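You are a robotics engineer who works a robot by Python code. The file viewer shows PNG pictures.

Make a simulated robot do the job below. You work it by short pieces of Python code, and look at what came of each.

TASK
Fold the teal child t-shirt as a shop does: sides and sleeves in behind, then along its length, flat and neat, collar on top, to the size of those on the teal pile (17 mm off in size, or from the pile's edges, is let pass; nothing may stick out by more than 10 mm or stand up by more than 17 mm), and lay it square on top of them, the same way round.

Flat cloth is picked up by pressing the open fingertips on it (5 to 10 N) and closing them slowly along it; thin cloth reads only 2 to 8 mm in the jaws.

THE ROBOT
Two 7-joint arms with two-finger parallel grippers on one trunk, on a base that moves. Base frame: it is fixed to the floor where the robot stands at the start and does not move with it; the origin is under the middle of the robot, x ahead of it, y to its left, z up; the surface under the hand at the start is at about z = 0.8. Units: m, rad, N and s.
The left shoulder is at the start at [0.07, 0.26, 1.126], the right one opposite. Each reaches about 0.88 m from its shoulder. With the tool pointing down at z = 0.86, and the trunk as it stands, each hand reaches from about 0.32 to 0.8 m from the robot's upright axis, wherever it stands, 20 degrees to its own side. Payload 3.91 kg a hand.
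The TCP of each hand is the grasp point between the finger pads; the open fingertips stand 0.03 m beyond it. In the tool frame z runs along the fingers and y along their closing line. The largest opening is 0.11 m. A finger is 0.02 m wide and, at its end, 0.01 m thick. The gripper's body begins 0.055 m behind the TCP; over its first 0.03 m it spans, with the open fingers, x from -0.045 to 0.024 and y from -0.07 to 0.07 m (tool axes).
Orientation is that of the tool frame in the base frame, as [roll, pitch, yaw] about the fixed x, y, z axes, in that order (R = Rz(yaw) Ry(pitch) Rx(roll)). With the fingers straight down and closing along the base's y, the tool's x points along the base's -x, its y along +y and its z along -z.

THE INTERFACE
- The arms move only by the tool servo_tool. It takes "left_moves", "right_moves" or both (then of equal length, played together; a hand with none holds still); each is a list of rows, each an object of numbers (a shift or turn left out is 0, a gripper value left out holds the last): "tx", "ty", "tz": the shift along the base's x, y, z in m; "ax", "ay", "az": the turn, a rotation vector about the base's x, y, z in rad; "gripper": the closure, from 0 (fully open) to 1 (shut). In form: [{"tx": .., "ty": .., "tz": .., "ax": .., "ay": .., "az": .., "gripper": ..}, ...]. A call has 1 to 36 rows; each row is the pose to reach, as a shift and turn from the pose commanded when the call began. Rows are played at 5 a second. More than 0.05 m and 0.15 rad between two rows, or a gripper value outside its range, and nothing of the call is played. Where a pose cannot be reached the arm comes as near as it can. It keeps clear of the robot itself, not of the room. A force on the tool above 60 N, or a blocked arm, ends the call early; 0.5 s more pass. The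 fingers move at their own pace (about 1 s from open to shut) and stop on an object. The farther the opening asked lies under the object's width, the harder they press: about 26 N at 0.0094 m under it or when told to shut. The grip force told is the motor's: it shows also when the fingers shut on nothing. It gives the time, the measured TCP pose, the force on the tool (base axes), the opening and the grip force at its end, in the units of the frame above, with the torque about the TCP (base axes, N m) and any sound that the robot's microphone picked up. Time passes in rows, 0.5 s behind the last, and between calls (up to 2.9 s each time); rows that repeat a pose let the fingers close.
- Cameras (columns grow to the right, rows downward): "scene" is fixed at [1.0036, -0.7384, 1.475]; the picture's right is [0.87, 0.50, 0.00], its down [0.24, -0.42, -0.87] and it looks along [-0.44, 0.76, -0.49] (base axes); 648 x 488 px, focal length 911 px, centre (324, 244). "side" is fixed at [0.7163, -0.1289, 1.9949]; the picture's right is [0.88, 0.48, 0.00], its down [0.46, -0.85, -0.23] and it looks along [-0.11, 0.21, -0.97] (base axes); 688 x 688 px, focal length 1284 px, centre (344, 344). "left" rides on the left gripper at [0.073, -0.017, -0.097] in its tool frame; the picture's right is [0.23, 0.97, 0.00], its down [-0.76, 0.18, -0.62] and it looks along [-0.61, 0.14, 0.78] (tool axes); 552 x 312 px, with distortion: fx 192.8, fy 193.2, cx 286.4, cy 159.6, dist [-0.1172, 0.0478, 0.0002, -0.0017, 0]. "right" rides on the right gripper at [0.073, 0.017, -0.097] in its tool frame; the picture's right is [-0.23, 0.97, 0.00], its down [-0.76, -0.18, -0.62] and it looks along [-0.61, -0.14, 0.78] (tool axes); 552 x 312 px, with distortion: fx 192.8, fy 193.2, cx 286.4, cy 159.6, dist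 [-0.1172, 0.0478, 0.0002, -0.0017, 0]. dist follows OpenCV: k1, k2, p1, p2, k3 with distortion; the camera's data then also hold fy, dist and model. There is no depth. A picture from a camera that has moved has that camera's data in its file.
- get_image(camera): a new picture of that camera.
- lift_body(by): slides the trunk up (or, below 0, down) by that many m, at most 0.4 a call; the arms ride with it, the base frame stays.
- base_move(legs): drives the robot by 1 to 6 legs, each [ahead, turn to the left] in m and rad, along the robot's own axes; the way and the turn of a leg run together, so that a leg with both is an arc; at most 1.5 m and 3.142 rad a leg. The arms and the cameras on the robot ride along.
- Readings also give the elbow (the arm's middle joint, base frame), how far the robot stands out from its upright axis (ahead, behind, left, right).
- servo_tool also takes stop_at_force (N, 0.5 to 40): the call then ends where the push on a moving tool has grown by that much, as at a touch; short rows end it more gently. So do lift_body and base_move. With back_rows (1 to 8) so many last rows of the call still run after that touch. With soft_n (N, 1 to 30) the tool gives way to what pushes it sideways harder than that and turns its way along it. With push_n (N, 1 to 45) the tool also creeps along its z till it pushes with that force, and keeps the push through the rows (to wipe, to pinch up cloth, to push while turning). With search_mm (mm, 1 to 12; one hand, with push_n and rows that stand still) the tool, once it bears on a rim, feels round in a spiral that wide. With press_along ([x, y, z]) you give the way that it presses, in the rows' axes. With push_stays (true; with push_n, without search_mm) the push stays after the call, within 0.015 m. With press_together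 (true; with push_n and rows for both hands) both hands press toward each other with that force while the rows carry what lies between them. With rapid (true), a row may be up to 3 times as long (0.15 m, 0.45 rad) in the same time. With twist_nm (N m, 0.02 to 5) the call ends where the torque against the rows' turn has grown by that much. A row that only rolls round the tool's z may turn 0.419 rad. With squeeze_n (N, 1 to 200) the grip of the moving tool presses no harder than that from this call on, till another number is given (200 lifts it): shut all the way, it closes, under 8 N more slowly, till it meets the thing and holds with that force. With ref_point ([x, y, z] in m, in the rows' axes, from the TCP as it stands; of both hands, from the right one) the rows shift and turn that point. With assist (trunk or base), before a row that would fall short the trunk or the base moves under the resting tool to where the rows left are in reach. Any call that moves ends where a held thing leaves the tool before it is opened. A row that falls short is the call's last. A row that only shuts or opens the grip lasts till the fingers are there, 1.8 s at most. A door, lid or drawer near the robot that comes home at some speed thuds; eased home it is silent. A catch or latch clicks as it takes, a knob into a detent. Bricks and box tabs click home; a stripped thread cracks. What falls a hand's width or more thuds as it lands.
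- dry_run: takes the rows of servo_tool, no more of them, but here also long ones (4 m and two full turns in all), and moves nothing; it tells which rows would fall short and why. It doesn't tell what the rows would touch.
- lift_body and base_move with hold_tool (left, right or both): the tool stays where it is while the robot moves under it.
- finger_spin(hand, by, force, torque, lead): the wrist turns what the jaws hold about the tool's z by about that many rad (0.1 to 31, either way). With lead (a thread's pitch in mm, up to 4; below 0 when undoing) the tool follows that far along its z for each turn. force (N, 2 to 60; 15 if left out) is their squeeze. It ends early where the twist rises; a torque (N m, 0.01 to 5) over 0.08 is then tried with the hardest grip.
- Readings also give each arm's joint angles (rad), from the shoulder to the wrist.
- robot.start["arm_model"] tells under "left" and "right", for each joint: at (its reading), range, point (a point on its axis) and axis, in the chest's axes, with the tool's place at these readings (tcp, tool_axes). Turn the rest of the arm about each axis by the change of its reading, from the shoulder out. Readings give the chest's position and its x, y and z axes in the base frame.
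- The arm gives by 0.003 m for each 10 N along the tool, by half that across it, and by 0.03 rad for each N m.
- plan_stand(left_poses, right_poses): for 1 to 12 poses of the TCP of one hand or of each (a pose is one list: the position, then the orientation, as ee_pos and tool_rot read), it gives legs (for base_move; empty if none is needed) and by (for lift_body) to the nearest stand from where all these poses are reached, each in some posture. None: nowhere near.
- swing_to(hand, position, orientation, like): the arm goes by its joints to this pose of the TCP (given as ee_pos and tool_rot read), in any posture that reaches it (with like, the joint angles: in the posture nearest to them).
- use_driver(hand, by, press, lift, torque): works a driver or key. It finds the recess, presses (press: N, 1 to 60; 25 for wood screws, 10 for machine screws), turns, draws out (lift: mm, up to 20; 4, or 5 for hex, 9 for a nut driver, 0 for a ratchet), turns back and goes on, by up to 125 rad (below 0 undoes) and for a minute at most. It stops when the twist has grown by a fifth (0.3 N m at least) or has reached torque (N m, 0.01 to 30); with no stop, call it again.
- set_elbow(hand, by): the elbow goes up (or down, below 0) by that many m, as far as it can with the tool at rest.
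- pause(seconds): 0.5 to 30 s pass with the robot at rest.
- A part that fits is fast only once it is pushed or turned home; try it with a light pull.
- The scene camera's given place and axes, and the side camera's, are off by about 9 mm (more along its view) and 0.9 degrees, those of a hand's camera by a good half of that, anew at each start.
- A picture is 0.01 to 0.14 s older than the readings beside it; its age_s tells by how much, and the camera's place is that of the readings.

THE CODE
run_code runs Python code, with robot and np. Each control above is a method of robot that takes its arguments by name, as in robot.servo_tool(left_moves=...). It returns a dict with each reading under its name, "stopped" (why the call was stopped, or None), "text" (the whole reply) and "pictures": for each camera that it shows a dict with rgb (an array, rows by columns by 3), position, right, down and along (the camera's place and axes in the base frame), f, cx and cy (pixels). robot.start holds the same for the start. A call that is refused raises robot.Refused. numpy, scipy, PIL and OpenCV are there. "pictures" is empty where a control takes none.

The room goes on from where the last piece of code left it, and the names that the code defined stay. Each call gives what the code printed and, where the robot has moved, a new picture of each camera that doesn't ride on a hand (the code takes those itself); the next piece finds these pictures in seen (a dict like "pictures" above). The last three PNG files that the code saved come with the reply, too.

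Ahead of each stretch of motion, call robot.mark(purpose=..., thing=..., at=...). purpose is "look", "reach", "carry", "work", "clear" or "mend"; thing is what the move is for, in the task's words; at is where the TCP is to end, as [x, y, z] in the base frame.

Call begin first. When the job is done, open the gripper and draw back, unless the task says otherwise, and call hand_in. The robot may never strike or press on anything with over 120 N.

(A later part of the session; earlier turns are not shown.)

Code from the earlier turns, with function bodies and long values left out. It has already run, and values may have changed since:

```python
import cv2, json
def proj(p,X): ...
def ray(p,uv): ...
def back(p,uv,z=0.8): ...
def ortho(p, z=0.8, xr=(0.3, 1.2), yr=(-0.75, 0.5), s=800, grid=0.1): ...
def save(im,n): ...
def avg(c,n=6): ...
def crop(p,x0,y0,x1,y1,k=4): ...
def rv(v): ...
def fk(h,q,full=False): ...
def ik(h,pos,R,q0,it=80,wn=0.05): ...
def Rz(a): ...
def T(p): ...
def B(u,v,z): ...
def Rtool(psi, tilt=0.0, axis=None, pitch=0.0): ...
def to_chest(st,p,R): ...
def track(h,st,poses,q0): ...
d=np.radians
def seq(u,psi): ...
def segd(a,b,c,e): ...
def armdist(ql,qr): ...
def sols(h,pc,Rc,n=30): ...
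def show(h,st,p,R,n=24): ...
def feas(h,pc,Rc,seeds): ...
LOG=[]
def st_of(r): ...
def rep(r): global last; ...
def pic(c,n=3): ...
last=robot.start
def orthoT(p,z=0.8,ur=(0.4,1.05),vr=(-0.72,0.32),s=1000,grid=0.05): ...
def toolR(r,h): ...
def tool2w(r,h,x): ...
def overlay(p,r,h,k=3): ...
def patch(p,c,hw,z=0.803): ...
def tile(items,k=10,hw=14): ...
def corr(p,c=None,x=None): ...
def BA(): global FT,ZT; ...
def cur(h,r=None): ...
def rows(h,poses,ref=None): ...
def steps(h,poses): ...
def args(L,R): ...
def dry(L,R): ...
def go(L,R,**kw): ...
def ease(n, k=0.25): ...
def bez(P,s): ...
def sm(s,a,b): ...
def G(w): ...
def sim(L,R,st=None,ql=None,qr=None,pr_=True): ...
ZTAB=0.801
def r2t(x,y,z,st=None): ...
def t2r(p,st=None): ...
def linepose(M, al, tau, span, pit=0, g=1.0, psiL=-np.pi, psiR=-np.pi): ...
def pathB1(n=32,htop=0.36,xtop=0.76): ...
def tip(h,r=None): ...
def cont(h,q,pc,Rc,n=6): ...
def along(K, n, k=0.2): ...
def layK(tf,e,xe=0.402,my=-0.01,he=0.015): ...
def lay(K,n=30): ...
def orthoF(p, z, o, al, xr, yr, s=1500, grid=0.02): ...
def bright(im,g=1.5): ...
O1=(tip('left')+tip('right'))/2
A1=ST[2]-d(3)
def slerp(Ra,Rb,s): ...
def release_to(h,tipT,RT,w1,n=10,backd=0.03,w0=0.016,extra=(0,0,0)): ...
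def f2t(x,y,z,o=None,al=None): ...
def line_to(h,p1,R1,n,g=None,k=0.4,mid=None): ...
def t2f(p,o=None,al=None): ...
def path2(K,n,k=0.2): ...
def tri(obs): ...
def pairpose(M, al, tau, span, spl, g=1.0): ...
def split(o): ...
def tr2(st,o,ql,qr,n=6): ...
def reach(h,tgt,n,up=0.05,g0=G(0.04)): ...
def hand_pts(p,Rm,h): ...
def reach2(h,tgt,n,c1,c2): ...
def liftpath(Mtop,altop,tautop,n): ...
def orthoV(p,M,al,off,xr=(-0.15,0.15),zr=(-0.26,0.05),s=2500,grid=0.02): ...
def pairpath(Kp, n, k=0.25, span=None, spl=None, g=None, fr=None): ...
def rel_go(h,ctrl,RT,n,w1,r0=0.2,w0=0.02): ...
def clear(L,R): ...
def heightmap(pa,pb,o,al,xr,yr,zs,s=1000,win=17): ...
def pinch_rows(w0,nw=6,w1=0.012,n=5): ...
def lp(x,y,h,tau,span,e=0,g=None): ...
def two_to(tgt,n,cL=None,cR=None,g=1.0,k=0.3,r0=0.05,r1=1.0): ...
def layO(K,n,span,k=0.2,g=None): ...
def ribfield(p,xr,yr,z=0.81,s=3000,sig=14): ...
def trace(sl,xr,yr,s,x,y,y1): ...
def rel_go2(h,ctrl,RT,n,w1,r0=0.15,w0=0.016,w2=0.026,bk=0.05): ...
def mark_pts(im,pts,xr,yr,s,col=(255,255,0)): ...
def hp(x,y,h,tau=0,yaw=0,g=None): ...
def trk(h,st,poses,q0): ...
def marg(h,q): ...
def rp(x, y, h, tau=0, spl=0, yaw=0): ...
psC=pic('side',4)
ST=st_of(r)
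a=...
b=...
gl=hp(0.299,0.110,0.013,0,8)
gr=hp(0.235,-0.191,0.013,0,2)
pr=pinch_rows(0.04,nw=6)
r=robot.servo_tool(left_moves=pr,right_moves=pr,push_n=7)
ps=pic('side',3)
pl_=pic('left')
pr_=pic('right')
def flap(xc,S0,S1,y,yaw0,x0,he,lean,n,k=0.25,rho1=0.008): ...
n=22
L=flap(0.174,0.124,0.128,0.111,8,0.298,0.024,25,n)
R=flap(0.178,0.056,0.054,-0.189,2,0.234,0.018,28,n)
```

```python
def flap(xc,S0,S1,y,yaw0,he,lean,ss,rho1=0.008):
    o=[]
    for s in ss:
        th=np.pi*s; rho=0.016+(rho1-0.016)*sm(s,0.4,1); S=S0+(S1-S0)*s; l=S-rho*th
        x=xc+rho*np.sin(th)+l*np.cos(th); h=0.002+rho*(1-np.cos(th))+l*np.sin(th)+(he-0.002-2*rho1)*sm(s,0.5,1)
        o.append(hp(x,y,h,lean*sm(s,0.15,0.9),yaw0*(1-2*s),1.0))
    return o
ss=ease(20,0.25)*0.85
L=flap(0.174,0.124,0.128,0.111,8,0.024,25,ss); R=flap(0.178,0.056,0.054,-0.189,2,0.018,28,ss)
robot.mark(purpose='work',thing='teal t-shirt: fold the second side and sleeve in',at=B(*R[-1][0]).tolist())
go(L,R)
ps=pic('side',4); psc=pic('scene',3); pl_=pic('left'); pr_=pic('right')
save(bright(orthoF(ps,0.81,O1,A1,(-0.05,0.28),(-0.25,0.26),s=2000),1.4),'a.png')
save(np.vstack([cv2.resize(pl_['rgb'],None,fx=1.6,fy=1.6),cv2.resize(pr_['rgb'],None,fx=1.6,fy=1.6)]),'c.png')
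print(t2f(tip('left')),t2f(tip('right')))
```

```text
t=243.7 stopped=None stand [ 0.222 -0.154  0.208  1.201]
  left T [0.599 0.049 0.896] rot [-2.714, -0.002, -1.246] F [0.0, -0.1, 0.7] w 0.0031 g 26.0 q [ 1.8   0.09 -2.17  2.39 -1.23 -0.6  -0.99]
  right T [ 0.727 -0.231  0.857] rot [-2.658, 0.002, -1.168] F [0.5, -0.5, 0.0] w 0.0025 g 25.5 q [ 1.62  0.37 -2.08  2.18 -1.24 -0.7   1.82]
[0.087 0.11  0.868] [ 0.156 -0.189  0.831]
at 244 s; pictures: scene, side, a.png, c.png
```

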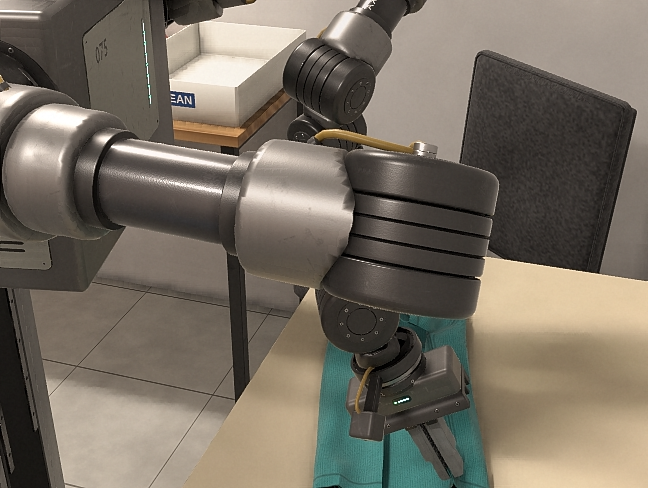

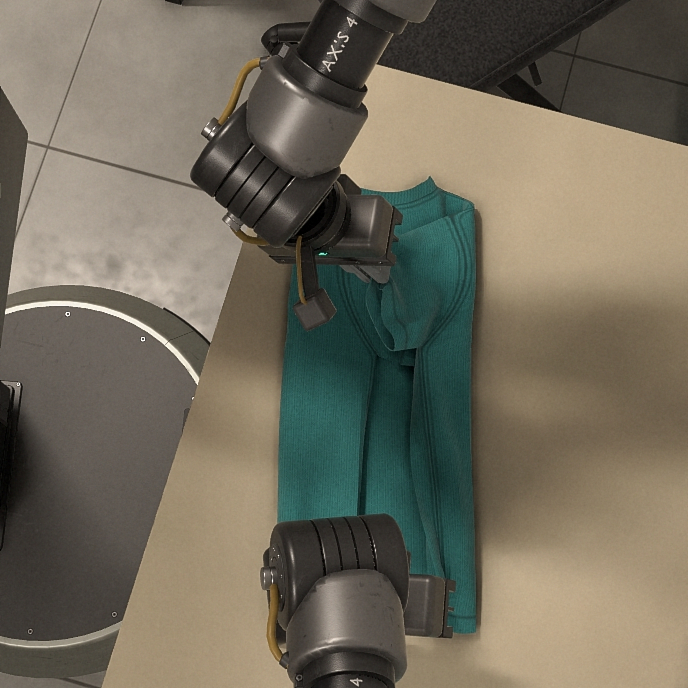

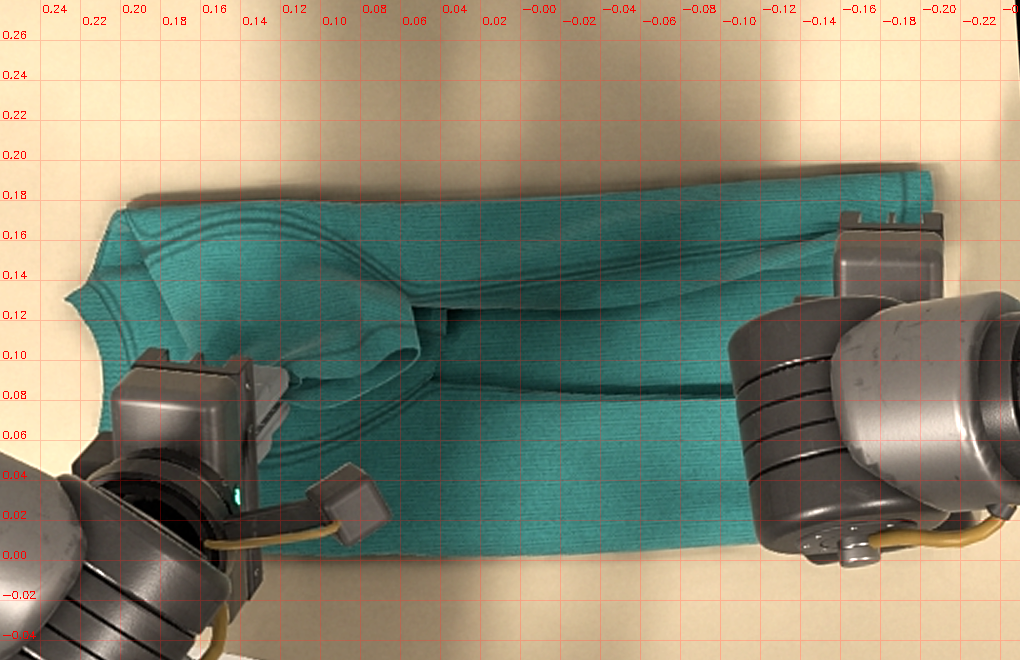

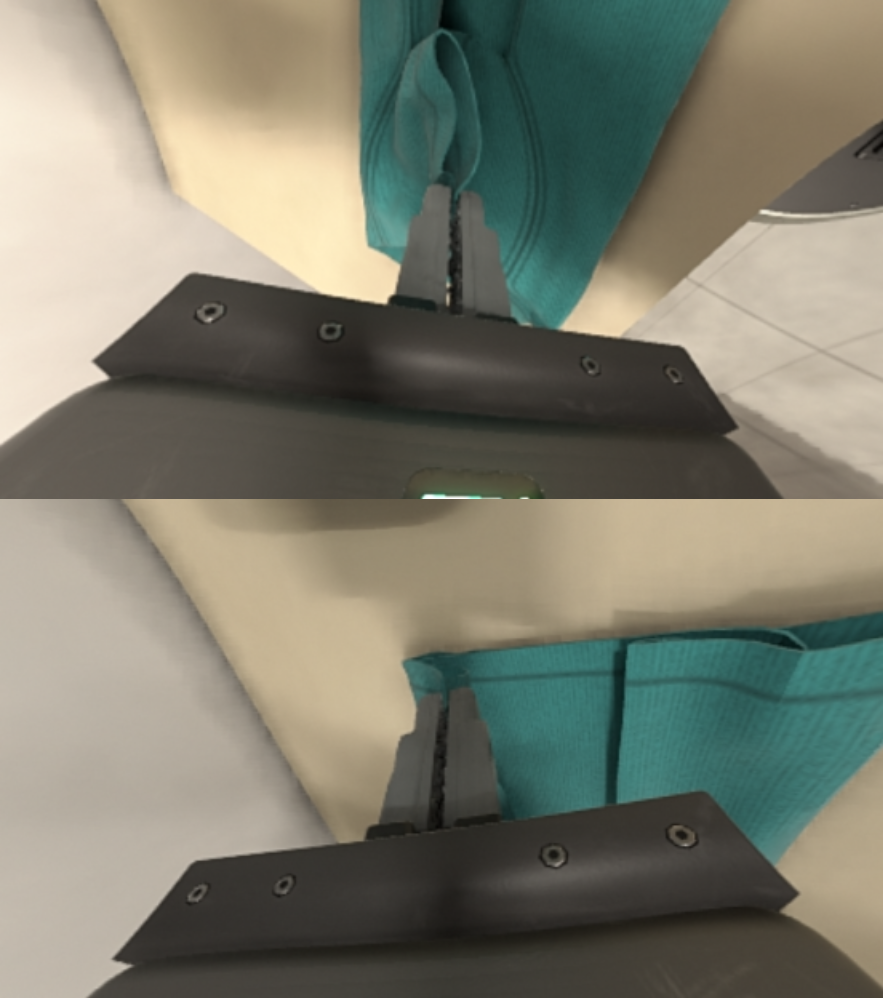

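```python
gl=hp(0.064,0.111,0.024,25,-8,1.0); gr=hp(0.137,-0.189,0.018,28,-2,1.0)
L,R=two_to([gl,gr],7,cL=[(-0.015,-0.003,-0.012)],cR=[(-0.012,-0.002,0.0)],k=0.4)
t=robot.dry_run(**args(L,R))['text']; print(t)
if t=='every row is in reach':
    go(L,R)
    ps=pic('side',4); psc=pic('scene',3); pl_=pic('left'); pr_=pic('right')
    save(bright(orthoF(ps,0.81,O1,A1,(-0.05,0.28),(-0.25,0.26),s=2000),1.4),'a.png')
    save(np.vstack([cv2.resize(pl_['rgb'],None,fx=1.6,fy=1.6),cv2.resize(pr_['rgb'],None,fx=1.6,fy=1.6)]),'c.png')
    print(t2f(tip('left')),t2f(tip('right')))
```

```text
every row is in reach
t=246.0 stopped=None stand [ 0.222 -0.154  0.208  1.203]
  left T [0.575 0.046 0.853] rot [-2.702, 0.0, -1.293] F [0.0, -0.2, 0.7] w 0.0031 g 26.2 q [ 1.67  0.02 -2.26  2.39 -1.27 -0.77 -0.92]
  right T [ 0.708 -0.234  0.845] rot [-2.651, -0.005, -1.185] F [0.4, -1.0, 0.2] w 0.0025 g 26.5 q [ 1.63  0.3  -2.18  2.21 -1.23 -0.76  1.95]
[0.064 0.111 0.825] [ 0.138 -0.189  0.819]
at 246 s; pictures: scene, side, a.png, c.png
```

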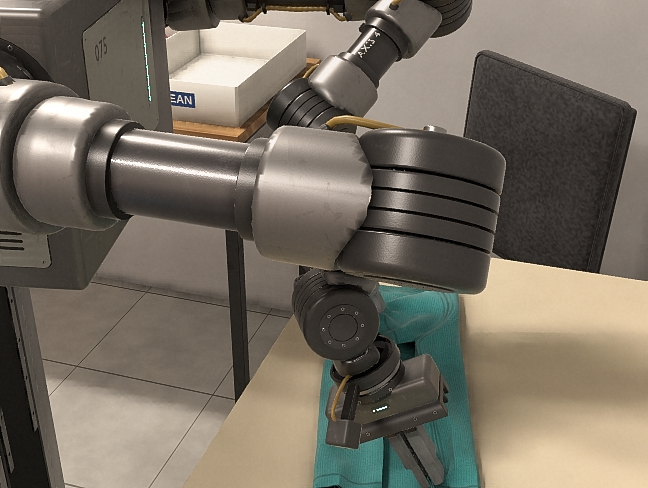

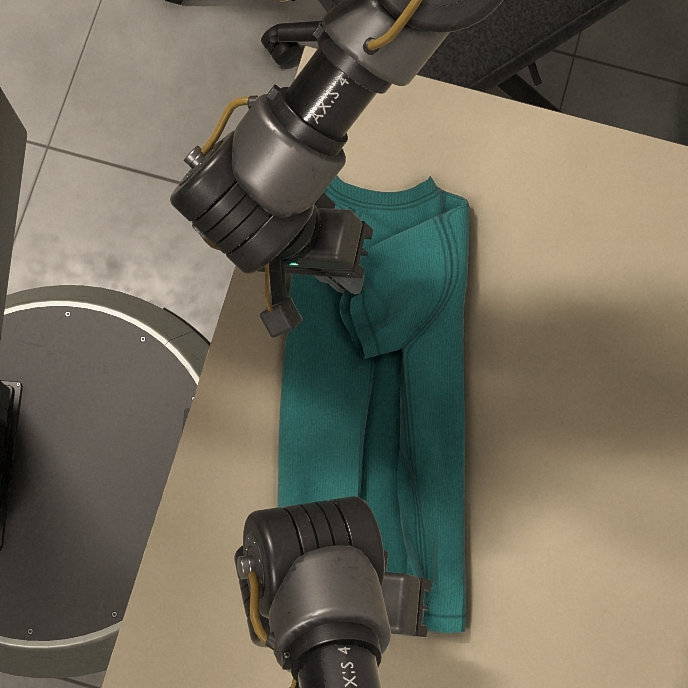

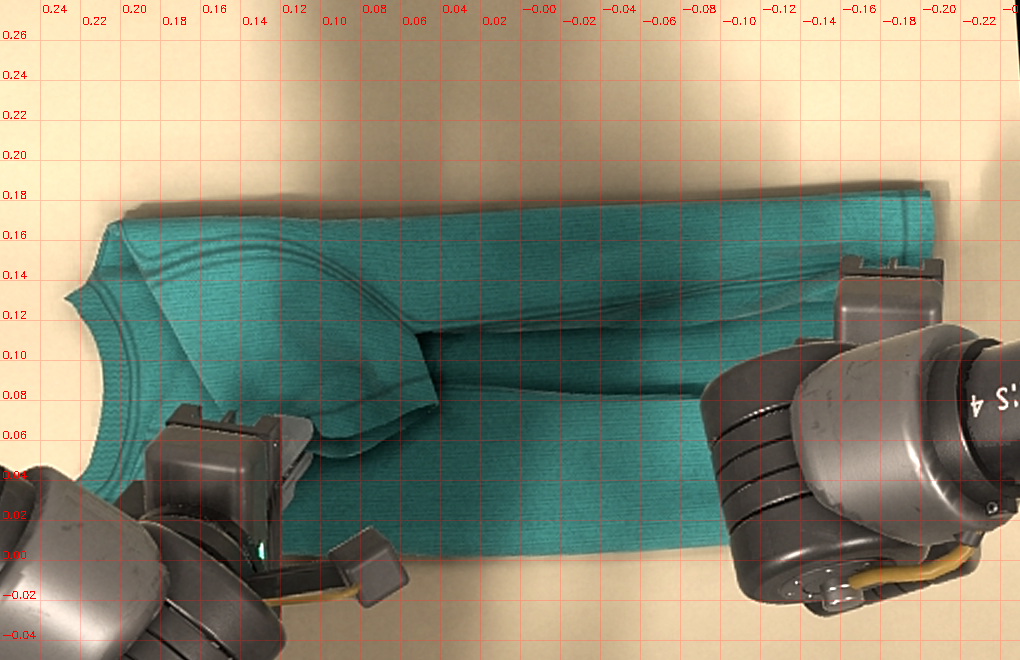

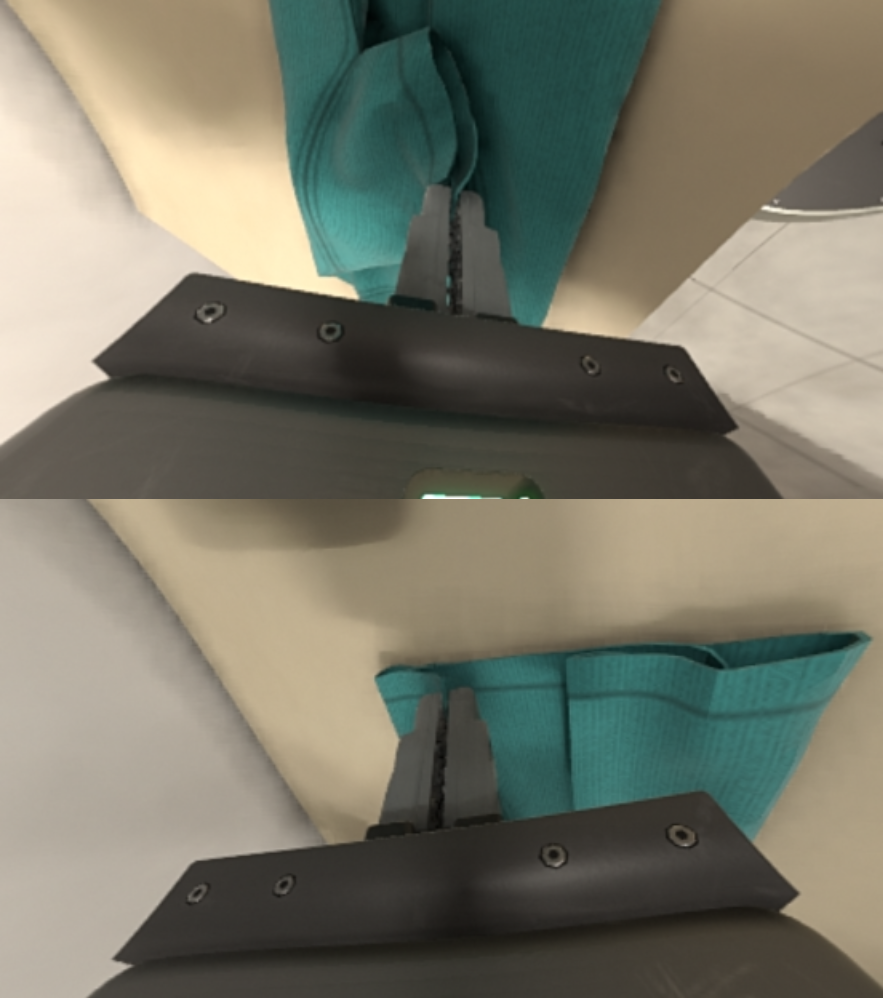

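```python
gl=hp(0.10,0.21,0.12,0,30); gr=hp(0.085,-0.17,0.11,0,20)
tl_=gl[0]+gl[1][:,2]*0.03; tr_=gr[0]+gr[1][:,2]*0.03
L=rel_go2('left',[tip('left')+[-0.03,0,0.09],tl_],gl[1],11,0.04,bk=0.05,r0=0.3,w0=0.018,w2=0.03); R=rel_go2('right',[tip('right')+[-0.035,0,0.08],tr_],gr[1],11,0.04,bk=0.05,r0=0.3,w0=0.018,w2=0.03)
t=robot.dry_run(**args(L,R))['text']; print(t,steps('left',L),steps('right',R))
if t=='every row is in reach':
    robot.mark(purpose='clear',thing='teal t-shirt: second side fold',at=B(*R[-1][0]).tolist())
    go(L,R)
    ps=pic('side',5); psc=pic('scene',3); pl_=pic('left'); pr_=pic('right')
    save(bright(orthoF(ps,0.81,O1,A1,(-0.05,0.28),(-0.25,0.26),s=2000),1.4),'a.png')
    save(np.vstack([cv2.resize(pl_['rgb'],None,fx=1.6,fy=1.6),cv2.resize(pr_['rgb'],None,fx=1.6,fy=1.6)]),'c.png')
```

```text
every row is in reach (np.float64(0.026929055541418726), 0.11400529964458128) (np.float64(0.015357572847462909), 0.08900961641505996)
t=249.6 stopped=None stand [ 0.222 -0.154  0.208  1.2  ]
  left T [0.604 0.151 0.951] rot [3.14, -0.002, -0.625] F [0.2, -0.5, 0.6] w 0.0389 g 0.0 q [ 2.03  0.5  -2.21  2.18 -1.01  0.11 -1.04]
  right T [ 0.667 -0.224  0.941] rot [-3.142, 0.003, -0.808] F [0.4, -0.2, -0.3] w 0.0386 g 0.0 q [ 1.87  0.39 -1.98  2.19 -1.17  0.06  1.42]
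at 250 s; pictures: scene, side, a.png, c.png
```

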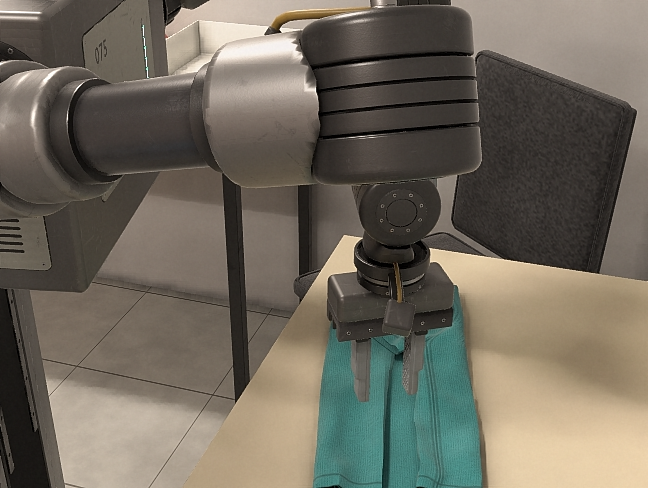

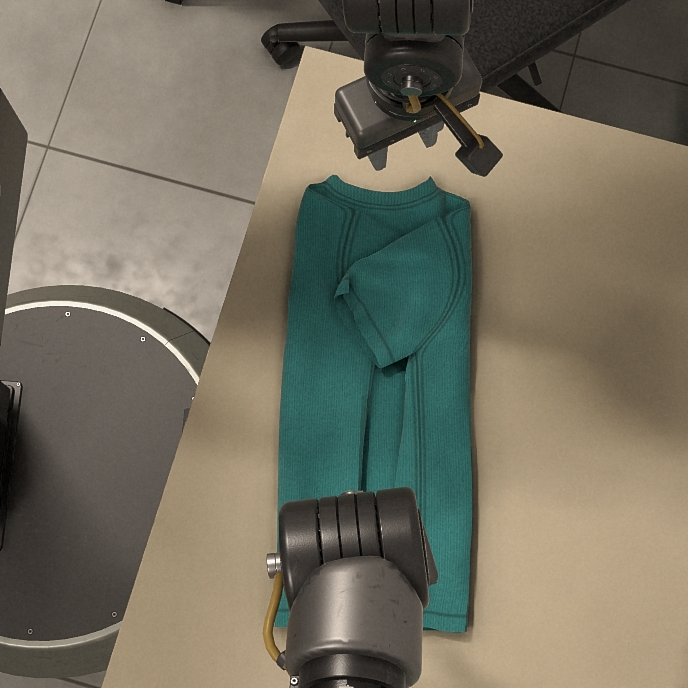

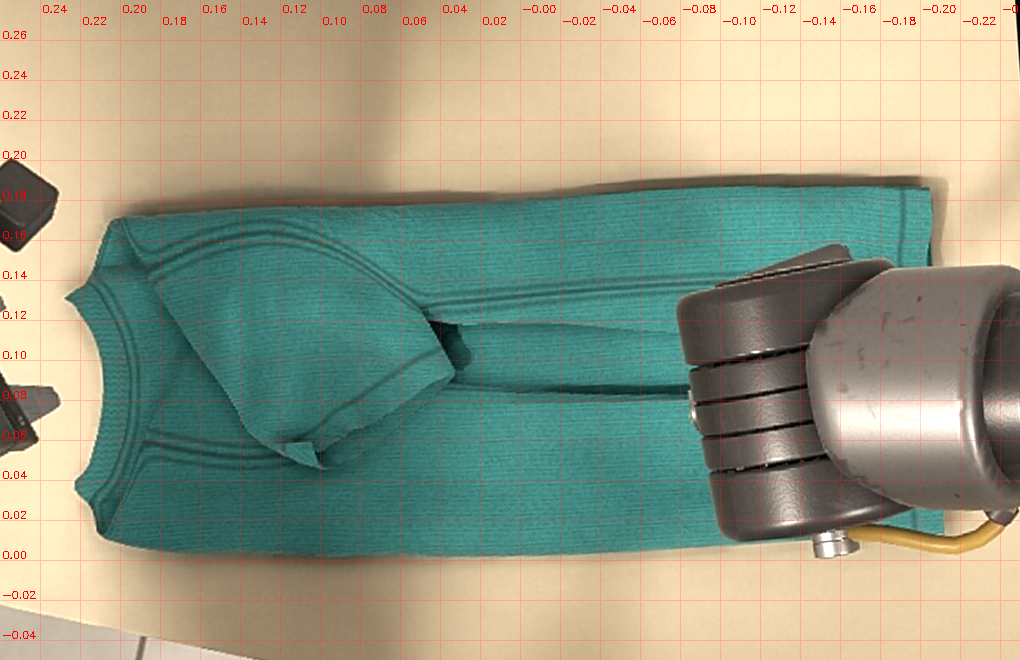

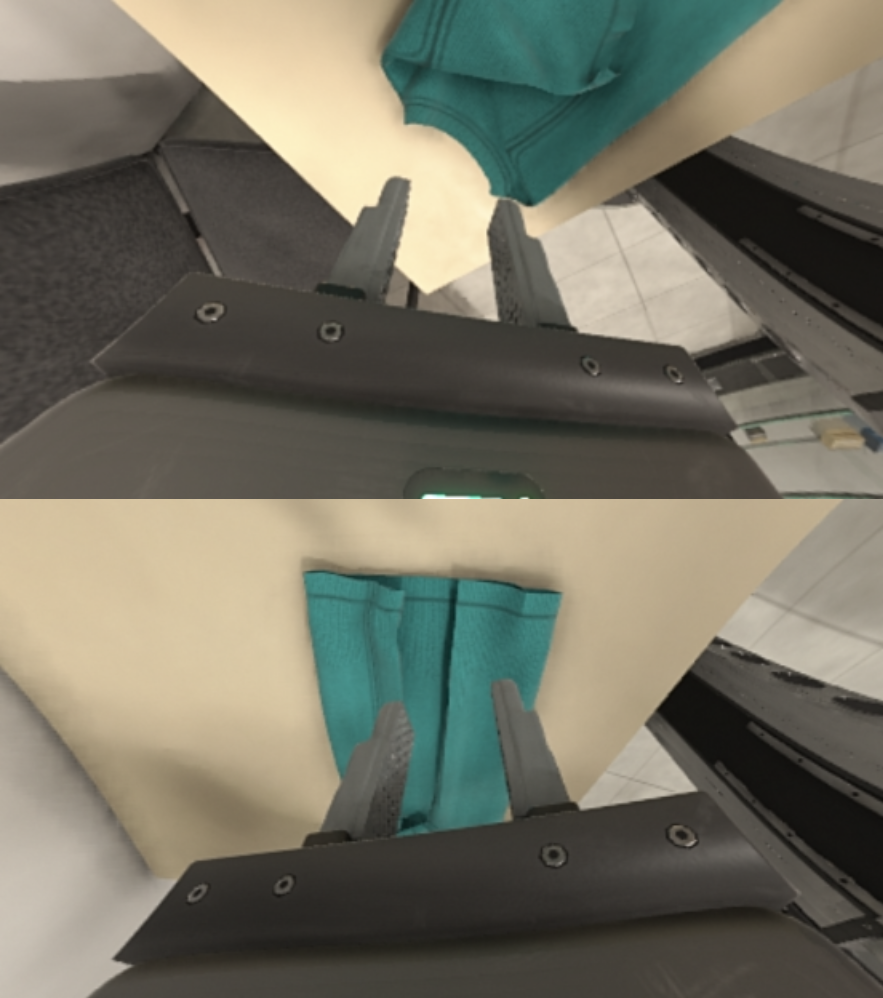

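```python
psD=pic('side',8); plD=pic('left',6); pscD=pic('scene',6); prD=pic('right',6)
xr,yr=(-0.02,0.2),(0.0,0.25)
save(np.hstack([bright(orthoF(psD,0.812,O1,A1,xr,yr,s=3000,grid=0.01),1.6),bright(orthoF(plD,0.812,O1,A1,xr,yr,s=3000,grid=0.01),1.6)]),'a.png')
save(bright(crop(plD,200,0,450,150,4),1.6),'b.png')
save(bright(crop(prD,170,20,380,220,4),1.4),'c.png')
```

```text
at 250 s; pictures: a.png, b.png, c.png
```

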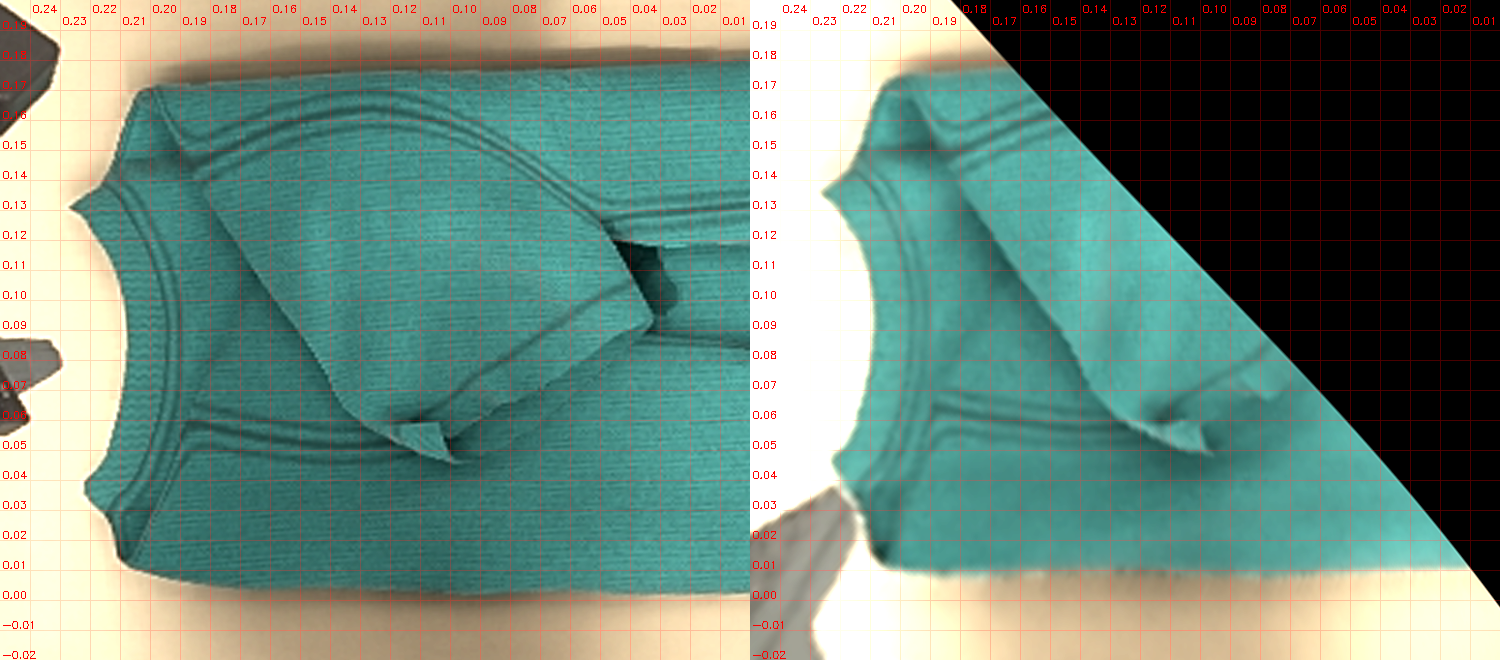

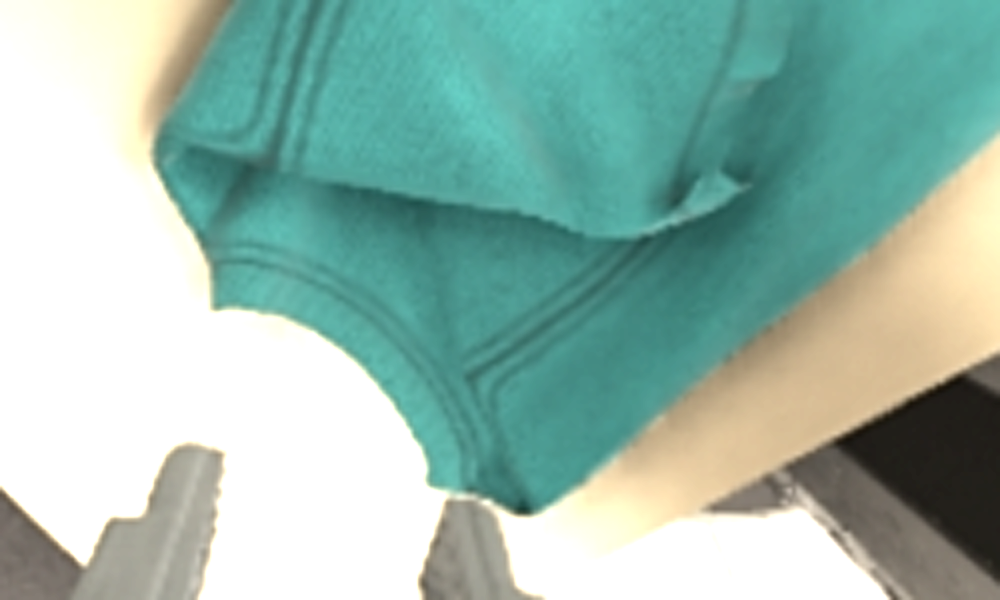

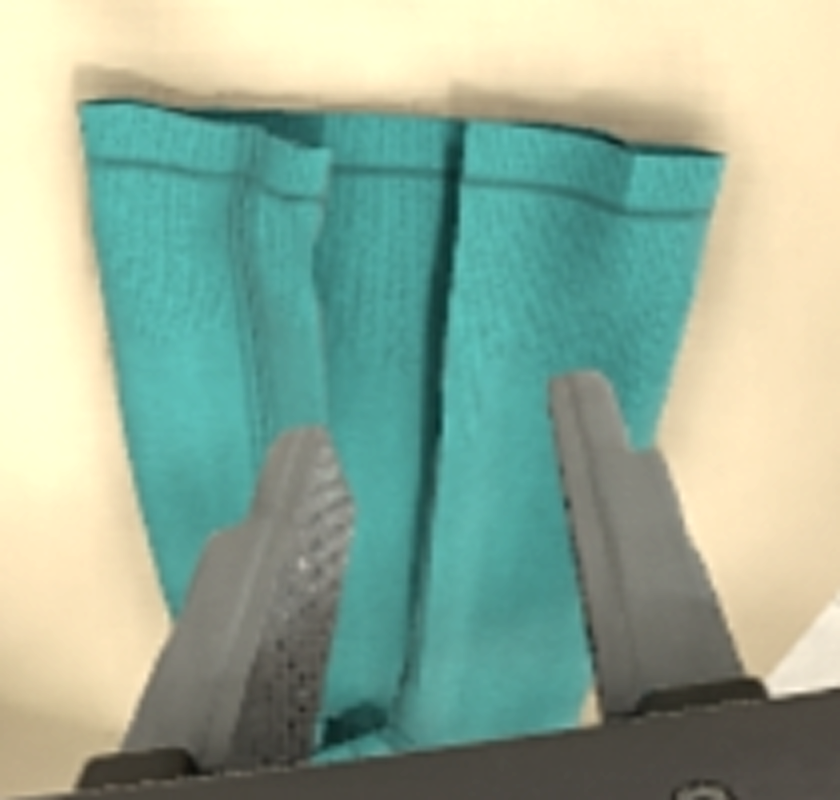

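```python
def opx(p,x,y,z=0.812): return proj(corr(p),B(*f2t(x,y,z)))[None]
def o2xy(c,r,xr,yr,s): return xr[1]-r/s,yr[1]-c/s
def trio(pa,a,pb,b,xr,yr,s,off=0,z=0.812):
    X,e=tri([(pa,opx(pa,*o2xy(*a,xr,yr,s),z)),(pb,opx(pb,*o2xy(b[0]-off,b[1],xr,yr,s),z))]); X=t2f(X); return X[:2].round(4),round(X[2]-ZTAB,4),[x[0] for x in e]
for n_,a_,b_ in (('far collar tip',(68,207),(822,192)),('near collar tip',(84,488),(833,462)),('near sh corner',(122,562),(880,560)),('far flap corner',(157,87),(905,80)),('L sh seam',(192,165),(950,157)),('R sh seam',(188,425),(932,410)),('hook',(437,423),(1198,420)),('hook2',(458,462),(1213,455))):
    print(n_,trio(psD,a_,plD,b_,xr,yr,3000,750))
zs=np.arange(0.80,0.85,0.001)
hm,sc=heightmap(psD,plD,O1,A1,(0.0,0.18),(0.06,0.23),zs,s=1000,win=19)
np.set_printoptions(linewidth=200)
print(np.where(sc>0.35,((hm-ZTAB)*1000).round(),-99).astype(int)[5::12,5::12])
```

```text
far collar tip (array([0.133, 0.236]), np.float64(-0.0159), [array([1. , 1.7]), array([-0. ,  1.6])])
near collar tip (array([0.037, 0.229]), np.float64(-0.0097), [array([0.1, 0.7]), array([-0.2,  0.4])])
near sh corner (array([0.013, 0.208]), np.float64(0.0114), [array([0.2, 1.3]), array([-0.4,  0.8])])
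far flap corner (array([0.172, 0.198]), np.float64(0.0096), [array([ 1.2, -0.1]), array([1. , 0.7])])
L sh seam (array([0.146, 0.183]), np.float64(0.0189), [array([1.6, 0.6]), array([0.9, 1.5])])
R sh seam (array([0.058, 0.192]), np.float64(-0.0025), [array([0.1, 0.4]), array([-0.1,  0.3])])
hook (array([0.06 , 0.102]), np.float64(0.0149), [array([1.2, 1. ]), array([-0. ,  1.5])])
hook2 (array([0.047, 0.096]), np.float64(0.0109), [array([1.1, 1. ]), array([-0.1,  1.4])])
[[ -1  -1  -1  29  41 -99 -99 -99 -99 -99 -99 -99 -99 -99]
 [ -1  -1  -1 -99  -1  -1 -99 -99 -99 -99 -99 -99 -99 -99]
 [ -1  -1  -1 -99  -1  -1  -1 -99 -99 -99 -99 -99 -99 -99]
 [-99  -1 -99   2   0   1 -99 -99 -99 -99 -99 -99 -99 -99]
 [-99 -99  29  21  31  33  34  26 -99 -99 -99 -99 -99 -99]
 [ 48  18  20  14  27  32  34  25 -99 -99 -99 -99 -99 -99]
 [  8   8   8   7  13  32  37  37  21 -99 -99 -99 -99 -99]
 [ -1   0   2   3   4  18  33  29  21  16 -99 -99 -99 -99]
 [ -1  -1  -1   0   0 -99  26  25  22  10   7   9 -99 -99]
 [ -1  -1  -1  -1  17  15  13  27 -99   9   8   7 -99 -99]
 [ -1  -1  -1  -1  17  14  13  12  -1   7  10 -99  11 -99]
 [ -1  -1  -1   0  -1  -1 -99  -1  -1  -1   0 -99  11  15]
 [-99 -99   4   6   0 -99  -1  -1 -99  -1   1  11 -99 -99]
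 [-99   9   8   7   3 -99 -99 -99 -99 -99 -99 -99 -99 -99]
 [-99   8   8   7   2   1 -99 -99 -99  -1 -99  41 -99 -99]]
at 250 s; pictures: none, as the robot has not moved
```

```python
def pp(x,y,h,tau=0,spl=0,yaw=0,g=None):
    # closing along O1 y, camera far; tau>0: hand body to the left; spl>0: hand body to the far side
    Rm=Rz(A1+d(yaw))@Rtool(-np.pi,-d(tau),pitch=d(spl)); return (f2t(x,y,ZTAB+h)-Rm[:,2]*0.03,Rm,g)
def stO(hd,tr_=1.2,db=0): return (ST[0]+db*np.cos(A1),ST[1]+db*np.sin(A1),A1+d(hd),tr_)
def hemfold(s,y0=-0.196,yc=0.0,rho1=0.012,he=0.03):
    th=np.pi*s; rho=0.02+(rho1-0.02)*sm(s,0.4,1); S=yc-y0; l=S-rho*th
    return yc-rho*np.sin(th)-l*np.cos(th), 0.004+rho*(1-np.cos(th))+l*np.sin(th)*0.95+(he-0.004-2*rho1)*sm(s,0.5,1)
def chk(h,st,poses,q):
    a=trk(h,st,poses,q); return a,max(x[1]+0.3*x[2] for x in a),min(marg(h,x[0])[1] for x in a)
qL0=[1.5,-0.2,-2.0,1.2,-1.2,0.1,-0.3]; qR0=[1.5,0.3,-2.0,2.0,-1.2,-0.2,0.3]
for tr_ in (1.2,1.27):
  for h1,h2,sm_,dl in ((-15,20,0.5,12),(-15,20,0.53,12),(-15,22,0.55,15),(-14,18,0.52,10)):
    def P(s):
        y,h=hemfold(s); tb=30*sm(s,0.55,1.0); dd=dl*np.sin(np.pi*min(1,s/sm_)/2)**2 if s<sm_ else dl*(1-sm(s,sm_,0.95))
        return pp(0.167,y,h,tb+dd,5),pp(0.03,y,h,tb-dd,-7)
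    LA,RA=split([P(s) for s in np.linspace(0,sm_,8)]); LB,RB=split([P(s) for s in np.linspace(sm_,1,8)])
    a,ea,ma=chk('left',stO(h1,tr_),LA,qL0); b,eb,mb=chk('right',stO(h1,tr_),RA,qR0)
    a2,ea2,ma2=chk('left',stO(h2,tr_),LB,a[-1][0]); b2,eb2,mb2=chk('right',stO(h2,tr_),RB,b[-1][0])
    print(tr_,h1,h2,sm_,dl,'err',np.round([ea,eb,ea2,eb2],3),'j2 marg',np.round([ma,mb,ma2,mb2],2),'armdist',round(min(armdist(x[0],y[0]) for x,y in zip(a+a2,b+b2)),3),'clr',min(clear(LA+LB,RA+RB)))
```

```text
1.2 -15 20 0.5 12 err [0.    0.    0.008 0.138] j2 marg [0.17 0.3  0.01 0.01] armdist 0.083 clr 0.017
1.2 -15 20 0.53 12 err [0.    0.    0.    0.138] j2 marg [0.17 0.26 0.04 0.01] armdist 0.083 clr 0.017
1.2 -15 22 0.55 15 err [0.   0.   0.   0.11] j2 marg [0.17 0.27 0.06 0.01] armdist 0.092 clr 0.017
1.2 -14 18 0.52 10 err [0.    0.    0.    0.166] j2 marg [0.14 0.26 0.05 0.01] armdist 0.079 clr 0.017
1.27 -15 20 0.5 12 err [0.    0.    0.017 0.164] j2 marg [0.11 0.27 0.01 0.01] armdist 0.082 clr 0.017
1.27 -15 20 0.53 12 err [0.    0.    0.    0.164] j2 marg [0.11 0.23 0.03 0.01] armdist 0.082 clr 0.017
1.27 -15 22 0.55 15 err [0.    0.    0.    0.134] j2 marg [0.11 0.25 0.05 0.01] armdist 0.087 clr 0.017
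1.27 -14 18 0.52 10 err [0.    0.    0.    0.193] j2 marg [0.08 0.23 0.04 0.01] armdist 0.082 clr 0.017
at 250 s; pictures: none, as the robot has not moved
```

```python
def scen(tr_,h1,h2,sm_,dl,te,spl=(5,-7),db=0,v=True):
    def P(s):
        y,h=hemfold(s); tb=te*sm(s,0.55,1.0); dd=dl*np.sin(np.pi*min(1,s/sm_)/2)**2 if s<sm_ else dl*(1-sm(s,sm_,0.95))
        return pp(0.167,y,h,tb+dd,spl[0]),pp(0.03,y,h,tb-dd,spl[1])
    LA,RA=split([P(s) for s in np.linspace(0,sm_,6)]); LB,RB=split([P(s) for s in np.linspace(sm_,1,6)])
    a=trk('left',stO(h1,tr_,db),LA,qL0); b=trk('right',stO(h1,tr_,db),RA,qR0)
    a2=trk('left',stO(h2,tr_,db),LB,a[-1][0]); b2=trk('right',stO(h2,tr_,db),RB,b[-1][0])
    if v:
        for x,y in zip(a+a2,b+b2): print(x[0].round(2),round(x[1],3),y[0].round(2),round(y[1],3),round(armdist(x[0],y[0]),3))
    return a+a2,b+b2
_=scen(1.2,-15,24,0.55,12,20)
for r in LOG:
    if 77<r['clock']<117: print(r['clock'],round(armdist(r['left_joint angles'],r['right_joint angles']),3),np.round(r['left_joint angles'],2),np.round(r['right_joint angles'],2))
```

```text
[ 1.53 -0.23 -1.96  0.98 -1.23  0.26 -0.06] 0.0 [ 1.6   0.15 -2.03  2.1  -1.17 -0.32  0.07] 0.0 0.143
[ 1.66 -0.15 -1.91  1.18 -1.25  0.3   0.04] 0.0 [ 1.75  0.15 -1.96  2.19 -1.17 -0.19  0.17] 0.0 0.143
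[ 1.77  0.   -1.87  1.43 -1.21  0.32  0.14] 0.0 [ 1.87  0.12 -1.88  2.22 -1.14 -0.06  0.24] 0.0 0.143
[ 1.85  0.19 -1.85  1.66 -1.16  0.32  0.2 ] 0.0 [ 1.94  0.06 -1.81  2.2  -1.09  0.02  0.31] 0.0 0.144
[ 1.9   0.37 -1.85  1.85 -1.13  0.31  0.21] 0.0 [ 1.97 -0.03 -1.75  2.12 -1.06  0.06  0.37] 0.0 0.144
[ 1.93  0.53 -1.88  1.97 -1.12  0.3   0.16] 0.0 [ 1.98 -0.17 -1.73  2.01 -1.04  0.08  0.4 ] 0.0 0.144
[ 1.94 -0.39 -1.97  1.05 -1.04  0.73 -0.36] 0.025 [ 2.18  0.31 -1.99  2.5  -0.99 -0.14  1.12] 0.058 0.118
[ 1.9  -0.32 -1.97  1.15 -1.04  0.66 -0.4 ] 0.0 [ 2.12  0.16 -1.96  2.48 -1.01 -0.06  1.11] 0.0 0.144
[ 1.85 -0.21 -1.97  1.22 -1.04  0.6  -0.46] 0.0 [ 2.06 -0.01 -1.97  2.24 -1.08  0.09  1.03] 0.0 0.143
[ 1.77 -0.13 -1.98  1.24 -1.02  0.55 -0.53] 0.0 [ 1.97 -0.19 -2.02  1.95 -1.15  0.25  0.91] 0.0 0.138
[ 1.68 -0.07 -1.98  1.22 -1.    0.5  -0.62] 0.0 [ 1.87 -0.34 -2.1   1.69 -1.23  0.35  0.77] 0.0 0.126
[ 1.58 -0.06 -1.98  1.15 -0.98  0.47 -0.7 ] 0.0 [ 1.73 -0.39 -2.14  1.54 -1.29  0.31  0.69] 0.002 0.123
78.1 0.149 [ 1.22 -0.07 -1.91  1.32 -1.2  -0.18 -0.15] [ 1.25 -0.21 -2.22  1.92 -1.19 -0.59  0.56]
87.7 0.145 [ 1.18 -0.08 -1.93  1.27 -1.16 -0.19 -0.2 ] [ 1.2  -0.21 -2.24  1.84 -1.16 -0.61  0.49]
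94.0 0.145 [ 1.6  -0.13 -1.58  1.16 -1.14  0.17 -0.09] [ 2.1  -0.03 -2.19  2.29 -1.22  0.1   0.36]
99.8 0.147 [ 1.65 -0.04 -1.99  1.7  -1.13  0.11  0.18] [ 1.69 -0.3  -2.04  2.25 -1.19 -0.3   0.9 ]
102.2 0.143 [ 1.63 -0.21 -1.97  1.5  -1.14  0.17  0.17] [ 1.68 -0.18 -2.11  2.41 -1.2  -0.4   0.93]
106.1 0.146 [ 1.5  -0.1  -2.09  1.53 -1.04  0.04  0.09] [ 1.45 -0.26 -2.17  2.1  -1.21 -0.47  0.75]
110.6 0.146 [ 1.69 -0.13 -1.89  1.47 -1.04  0.22  0.08] [ 1.9  -0.15 -2.07  2.38 -1.19 -0.07  0.81]
116.1 0.146 [ 1.4   0.06 -2.19  1.43 -0.94  0.01 -0.16] [ 1.24 -0.32 -2.09  1.58 -1.2  -0.43  0.34]
at 250 s; pictures: none, as the robot has not moved
```

```python
def summ(*a,**k):
    A_,B_=scen(*a,v=False,**k)
    ml=np.array([marg('left',x[0]) for x in A_]).min(0); mr=np.array([marg('right',x[0]) for x in B_]).min(0)
    print(a,k,'err',round(max(x[1] for x in A_),3),round(max(x[1] for x in B_),3),'margL',ml[[1,3,4]].round(2),'margR',mr[[1,3,4]].round(2),'ad',round(min(armdist(x[0],y[0]) for x,y in zip(A_,B_)),3))
for a in [(1.2,-15,24,0.62,12,20),(1.2,-15,24,0.62,18,20),(1.2,-15,26,0.65,18,20),(1.25,-15,24,0.62,15,20),(1.2,-15,22,0.6,15,12),(1.2,-15,28,0.66,20,25),(1.2,-13,26,0.65,15,20)]: summ(*a)
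```

```text
(1.2, -15, 24, 0.62, 12, 20) {} err 0.0 0.014 margL [0.07 0.48 0.21] margR [0.01 0.01 0.17] ad 0.123
(1.2, -15, 24, 0.62, 18, 20) {} err 0.0 0.037 margL [0.15 0.45 0.22] margR [0.01 0.01 0.17] ad 0.12
(1.2, -15, 26, 0.65, 18, 20) {} err 0.0 0.029 margL [0.14 0.43 0.21] margR [0.04 0.01 0.2 ] ad 0.116
(1.25, -15, 24, 0.62, 15, 20) {} err 0.0 0.016 margL [0.1  0.48 0.21] margR [0.01 0.01 0.13] ad 0.12
(1.2, -15, 22, 0.6, 15, 12) {} err 0.0 0.027 margL [0.13 0.48 0.22] margR [0.07 0.01 0.24] ad 0.126
(1.2, -15, 28, 0.66, 20, 25) {} err 0.0 0.039 margL [0.13 0.42 0.22] margR [0.01 0.01 0.16] ad 0.109
(1.2, -13, 26, 0.65, 15, 20) {} err 0.0 0.017 margL [0.1  0.48 0.2 ] margR [0.04 0.01 0.2 ] ad 0.116
at 250 s; pictures: none, as the robot has not moved
```

```python
def scen2(tr_,h1,h2,sm_,dlL,dlR,te,db=0,hs=0.95):
    def P(s):
        y,h=hemfold(s); h=h*(1-(0.95-hs)*np.sin(np.pi*s)); tb=te*sm(s,0.55,1.0); w=np.sin(np.pi*min(1,s/sm_)/2)**2 if s<sm_ else (1-sm(s,sm_,0.95))
        return pp(0.167,y,h,tb+dlL*w,5),pp(0.03,y,h,tb-dlR*w,-7)
    LA,RA=split([P(s) for s in np.linspace(0,sm_,4)]); LB,RB=split([P(s) for s in np.linspace(sm_,1,5)])
    a=trk('left',stO(h1,tr_,db),LA,qL0); b=trk('right',stO(h1,tr_,db),RA,qR0)
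    a2=trk('left',stO(h2,tr_,db),LB,a[-1][0]); b2=trk('right',stO(h2,tr_,db),RB,b[-1][0])
    A_,B_=a+a2,b+b2
    f=lambda h,X:np.array([marg(h,x[0]) for x in X])
    print((tr_,h1,h2,sm_,dlL,dlR,te,db),'err',round(max(x[1] for x in A_),3),round(max(x[1] for x in B_),3),'L j2',f('left',A_)[[0,4],1].round(2),'R j2',f('right',B_)[[3,8],1].round(2),'R j4',f('right',B_)[:,3].min().round(2),'ad',round(min(armdist(x[0],y[0]) for x,y in zip(A_,B_)),3))
for tr_ in (1.2,1.27):
  for a in [(-14,24,0.56,20,0,15),(-14,24,0.58,20,3,15),(-13,24,0.6,18,5,15),(-14,26,0.58,24,0,20)]: scen2(tr_,*a)
```

```text
(1.2, -14, 24, 0.56, 20, 0, 15, 0) err 0.0 0.004 L j2 [0.14 0.09] R j2 [0.07 0.06] R j4 0.01 ad 0.123
(1.2, -14, 24, 0.58, 20, 3, 15, 0) err 0.0 0.004 L j2 [0.14 0.12] R j2 [0.09 0.06] R j4 0.01 ad 0.123
(1.2, -13, 24, 0.6, 18, 5, 15, 0) err 0.0 0.0 L j2 [0.11 0.12] R j2 [0.09 0.06] R j4 0.01 ad 0.123
(1.2, -14, 26, 0.58, 24, 0, 20, 0) err 0.0 0.004 L j2 [0.14 0.11] R j2 [0.04 0.04] R j4 0.01 ad 0.116
(1.27, -14, 24, 0.56, 20, 0, 15, 0) err 0.0 0.0 L j2 [0.08 0.08] R j2 [0.04 0.05] R j4 0.03 ad 0.119
(1.27, -14, 24, 0.58, 20, 3, 15, 0) err 0.0 0.0 L j2 [0.08 0.1 ] R j2 [0.05 0.06] R j4 0.03 ad 0.119
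(1.27, -13, 24, 0.6, 18, 5, 15, 0) err 0.0 0.0 L j2 [0.04 0.11] R j2 [0.06 0.06] R j4 0.05 ad 0.119
(1.27, -14, 26, 0.58, 24, 0, 20, 0) err 0.0 0.001 L j2 [0.08 0.1 ] R j2 [0.01 0.03] R j4 0.03 ad 0.111
at 250 s; pictures: none, as the robot has not moved
```

```python
def prerot(pose,dphi,st=None):
    # pose that, after the base turns by dphi with the arms riding, becomes `pose`
    st=st or st_of(last); c=np.array([st[0],st[1],0]); Q=Rz(-dphi); return (c+Q@(pose[0]-c),Q@pose[1],pose[2])
HD=d(-14)
gl=prerot(pp(0.167,-0.194,0.06,0,5,0,G(0.04)),HD); gr=prerot(pp(0.030,-0.198,0.06,0,-7,0,G(0.04)),HD)
print(t2f(gl[0]),t2f(gr[0]))
L,R=two_to([gl,gr],16,cL=[(0.06,-0.05,0.0)],cR=[(-0.02,0.0,0.0)],g=G(0.04),k=0.25,r0=-0.15,r1=1.1)
L[-1]=gl;R[-1]=gr
print(steps('left',L),steps('right',R),clear(L,R),robot.dry_run(**args(L,R))['text']); _=sim(L,R)
```

```text
[ 0.199 -0.066  0.891] [ 0.061 -0.105  0.891]
(np.float64(0.031158038042861637), 0.12105211140504486) (np.float64(0.010291473864405465), 0.13834186406562224) [0.245, 0.24, 0.233, 0.225, 0.196, 0.17, 0.149, 0.134, 0.112, 0.083, 0.074, 0.063, 0.036, 0.027, 0.017, 0.018] every row is in reach
Lerr 0.0 Rerr 0.0 armdist 0.143 q end [ 1.68 -0.24 -2.02  1.09 -1.19  0.4   0.04] [ 1.76  0.17 -2.02  2.21 -1.14 -0.21  0.17]
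at 250 s; pictures: scene, side
```

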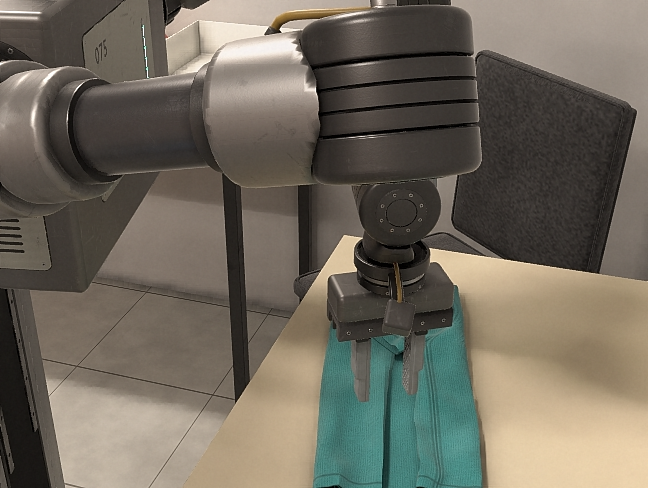

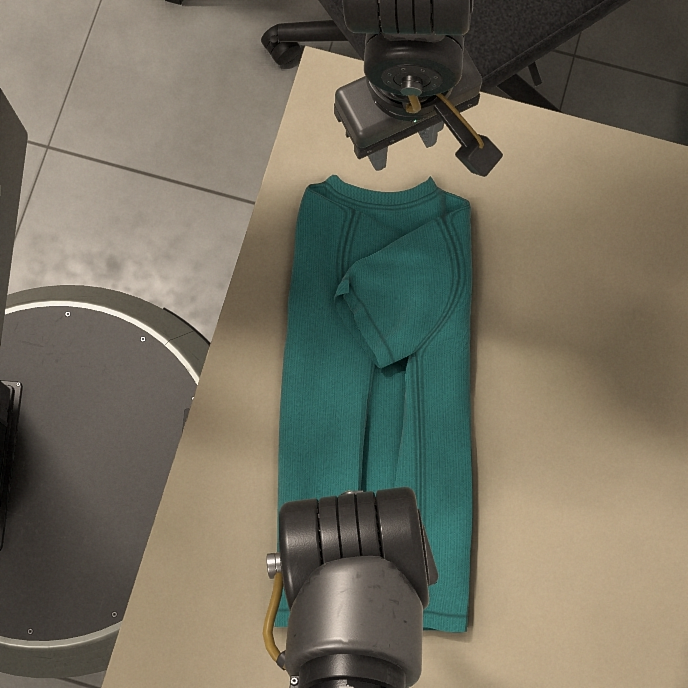

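```python
robot.mark(purpose='reach',thing='teal t-shirt: both hem corners',at=B(*f2t(0.03,-0.198,0.845)).tolist())
Lrest,Rrest=L[9:],R[9:]
go(L[:9],R[:9])
plE=pic('left',6); prE=pic('right',6); pscE=pic('scene',5)
print(t2f(T(corr(plE)['position'])),t2f(T(corr(prE)['position'])))
save(np.vstack([cv2.resize(bright(plE['rgb'],1.3),None,fx=2,fy=2),cv2.resize(bright(prE['rgb'],1.3),None,fx=2,fy=2)]),'c.png')
xr,yr=(-0.02,0.2),(0.0,0.25)
save(np.hstack([bright(orthoF(psD,0.812,O1,A1,xr,yr,s=3000,grid=0.01),1.6),bright(orthoF(plE,0.812,O1,A1,xr,yr,s=3000,grid=0.01),1.6)]),'a.png')
```

```text
t=252.3 stopped=None stand [ 0.222 -0.154  0.208  1.201]
  left T [0.685 0.043 0.93 ] rot [3.128, 0.054, 0.178] F [0.1, -0.1, 0.7] w 0.0389 g 0.1 q [ 1.87  0.18 -2.08  1.78 -1.07  0.26 -0.25]
  right T [ 0.644 -0.204  0.924] rot [-3.121, -0.079, 0.112] F [0.3, -0.5, 0.1] w 0.0386 g 0.2 q [ 1.85  0.28 -2.    2.27 -1.16 -0.09  0.67]
[0.237 0.083 1.024] [ 0.119 -0.186  1.023]
at 252 s; pictures: scene, side, c.png, a.png
```

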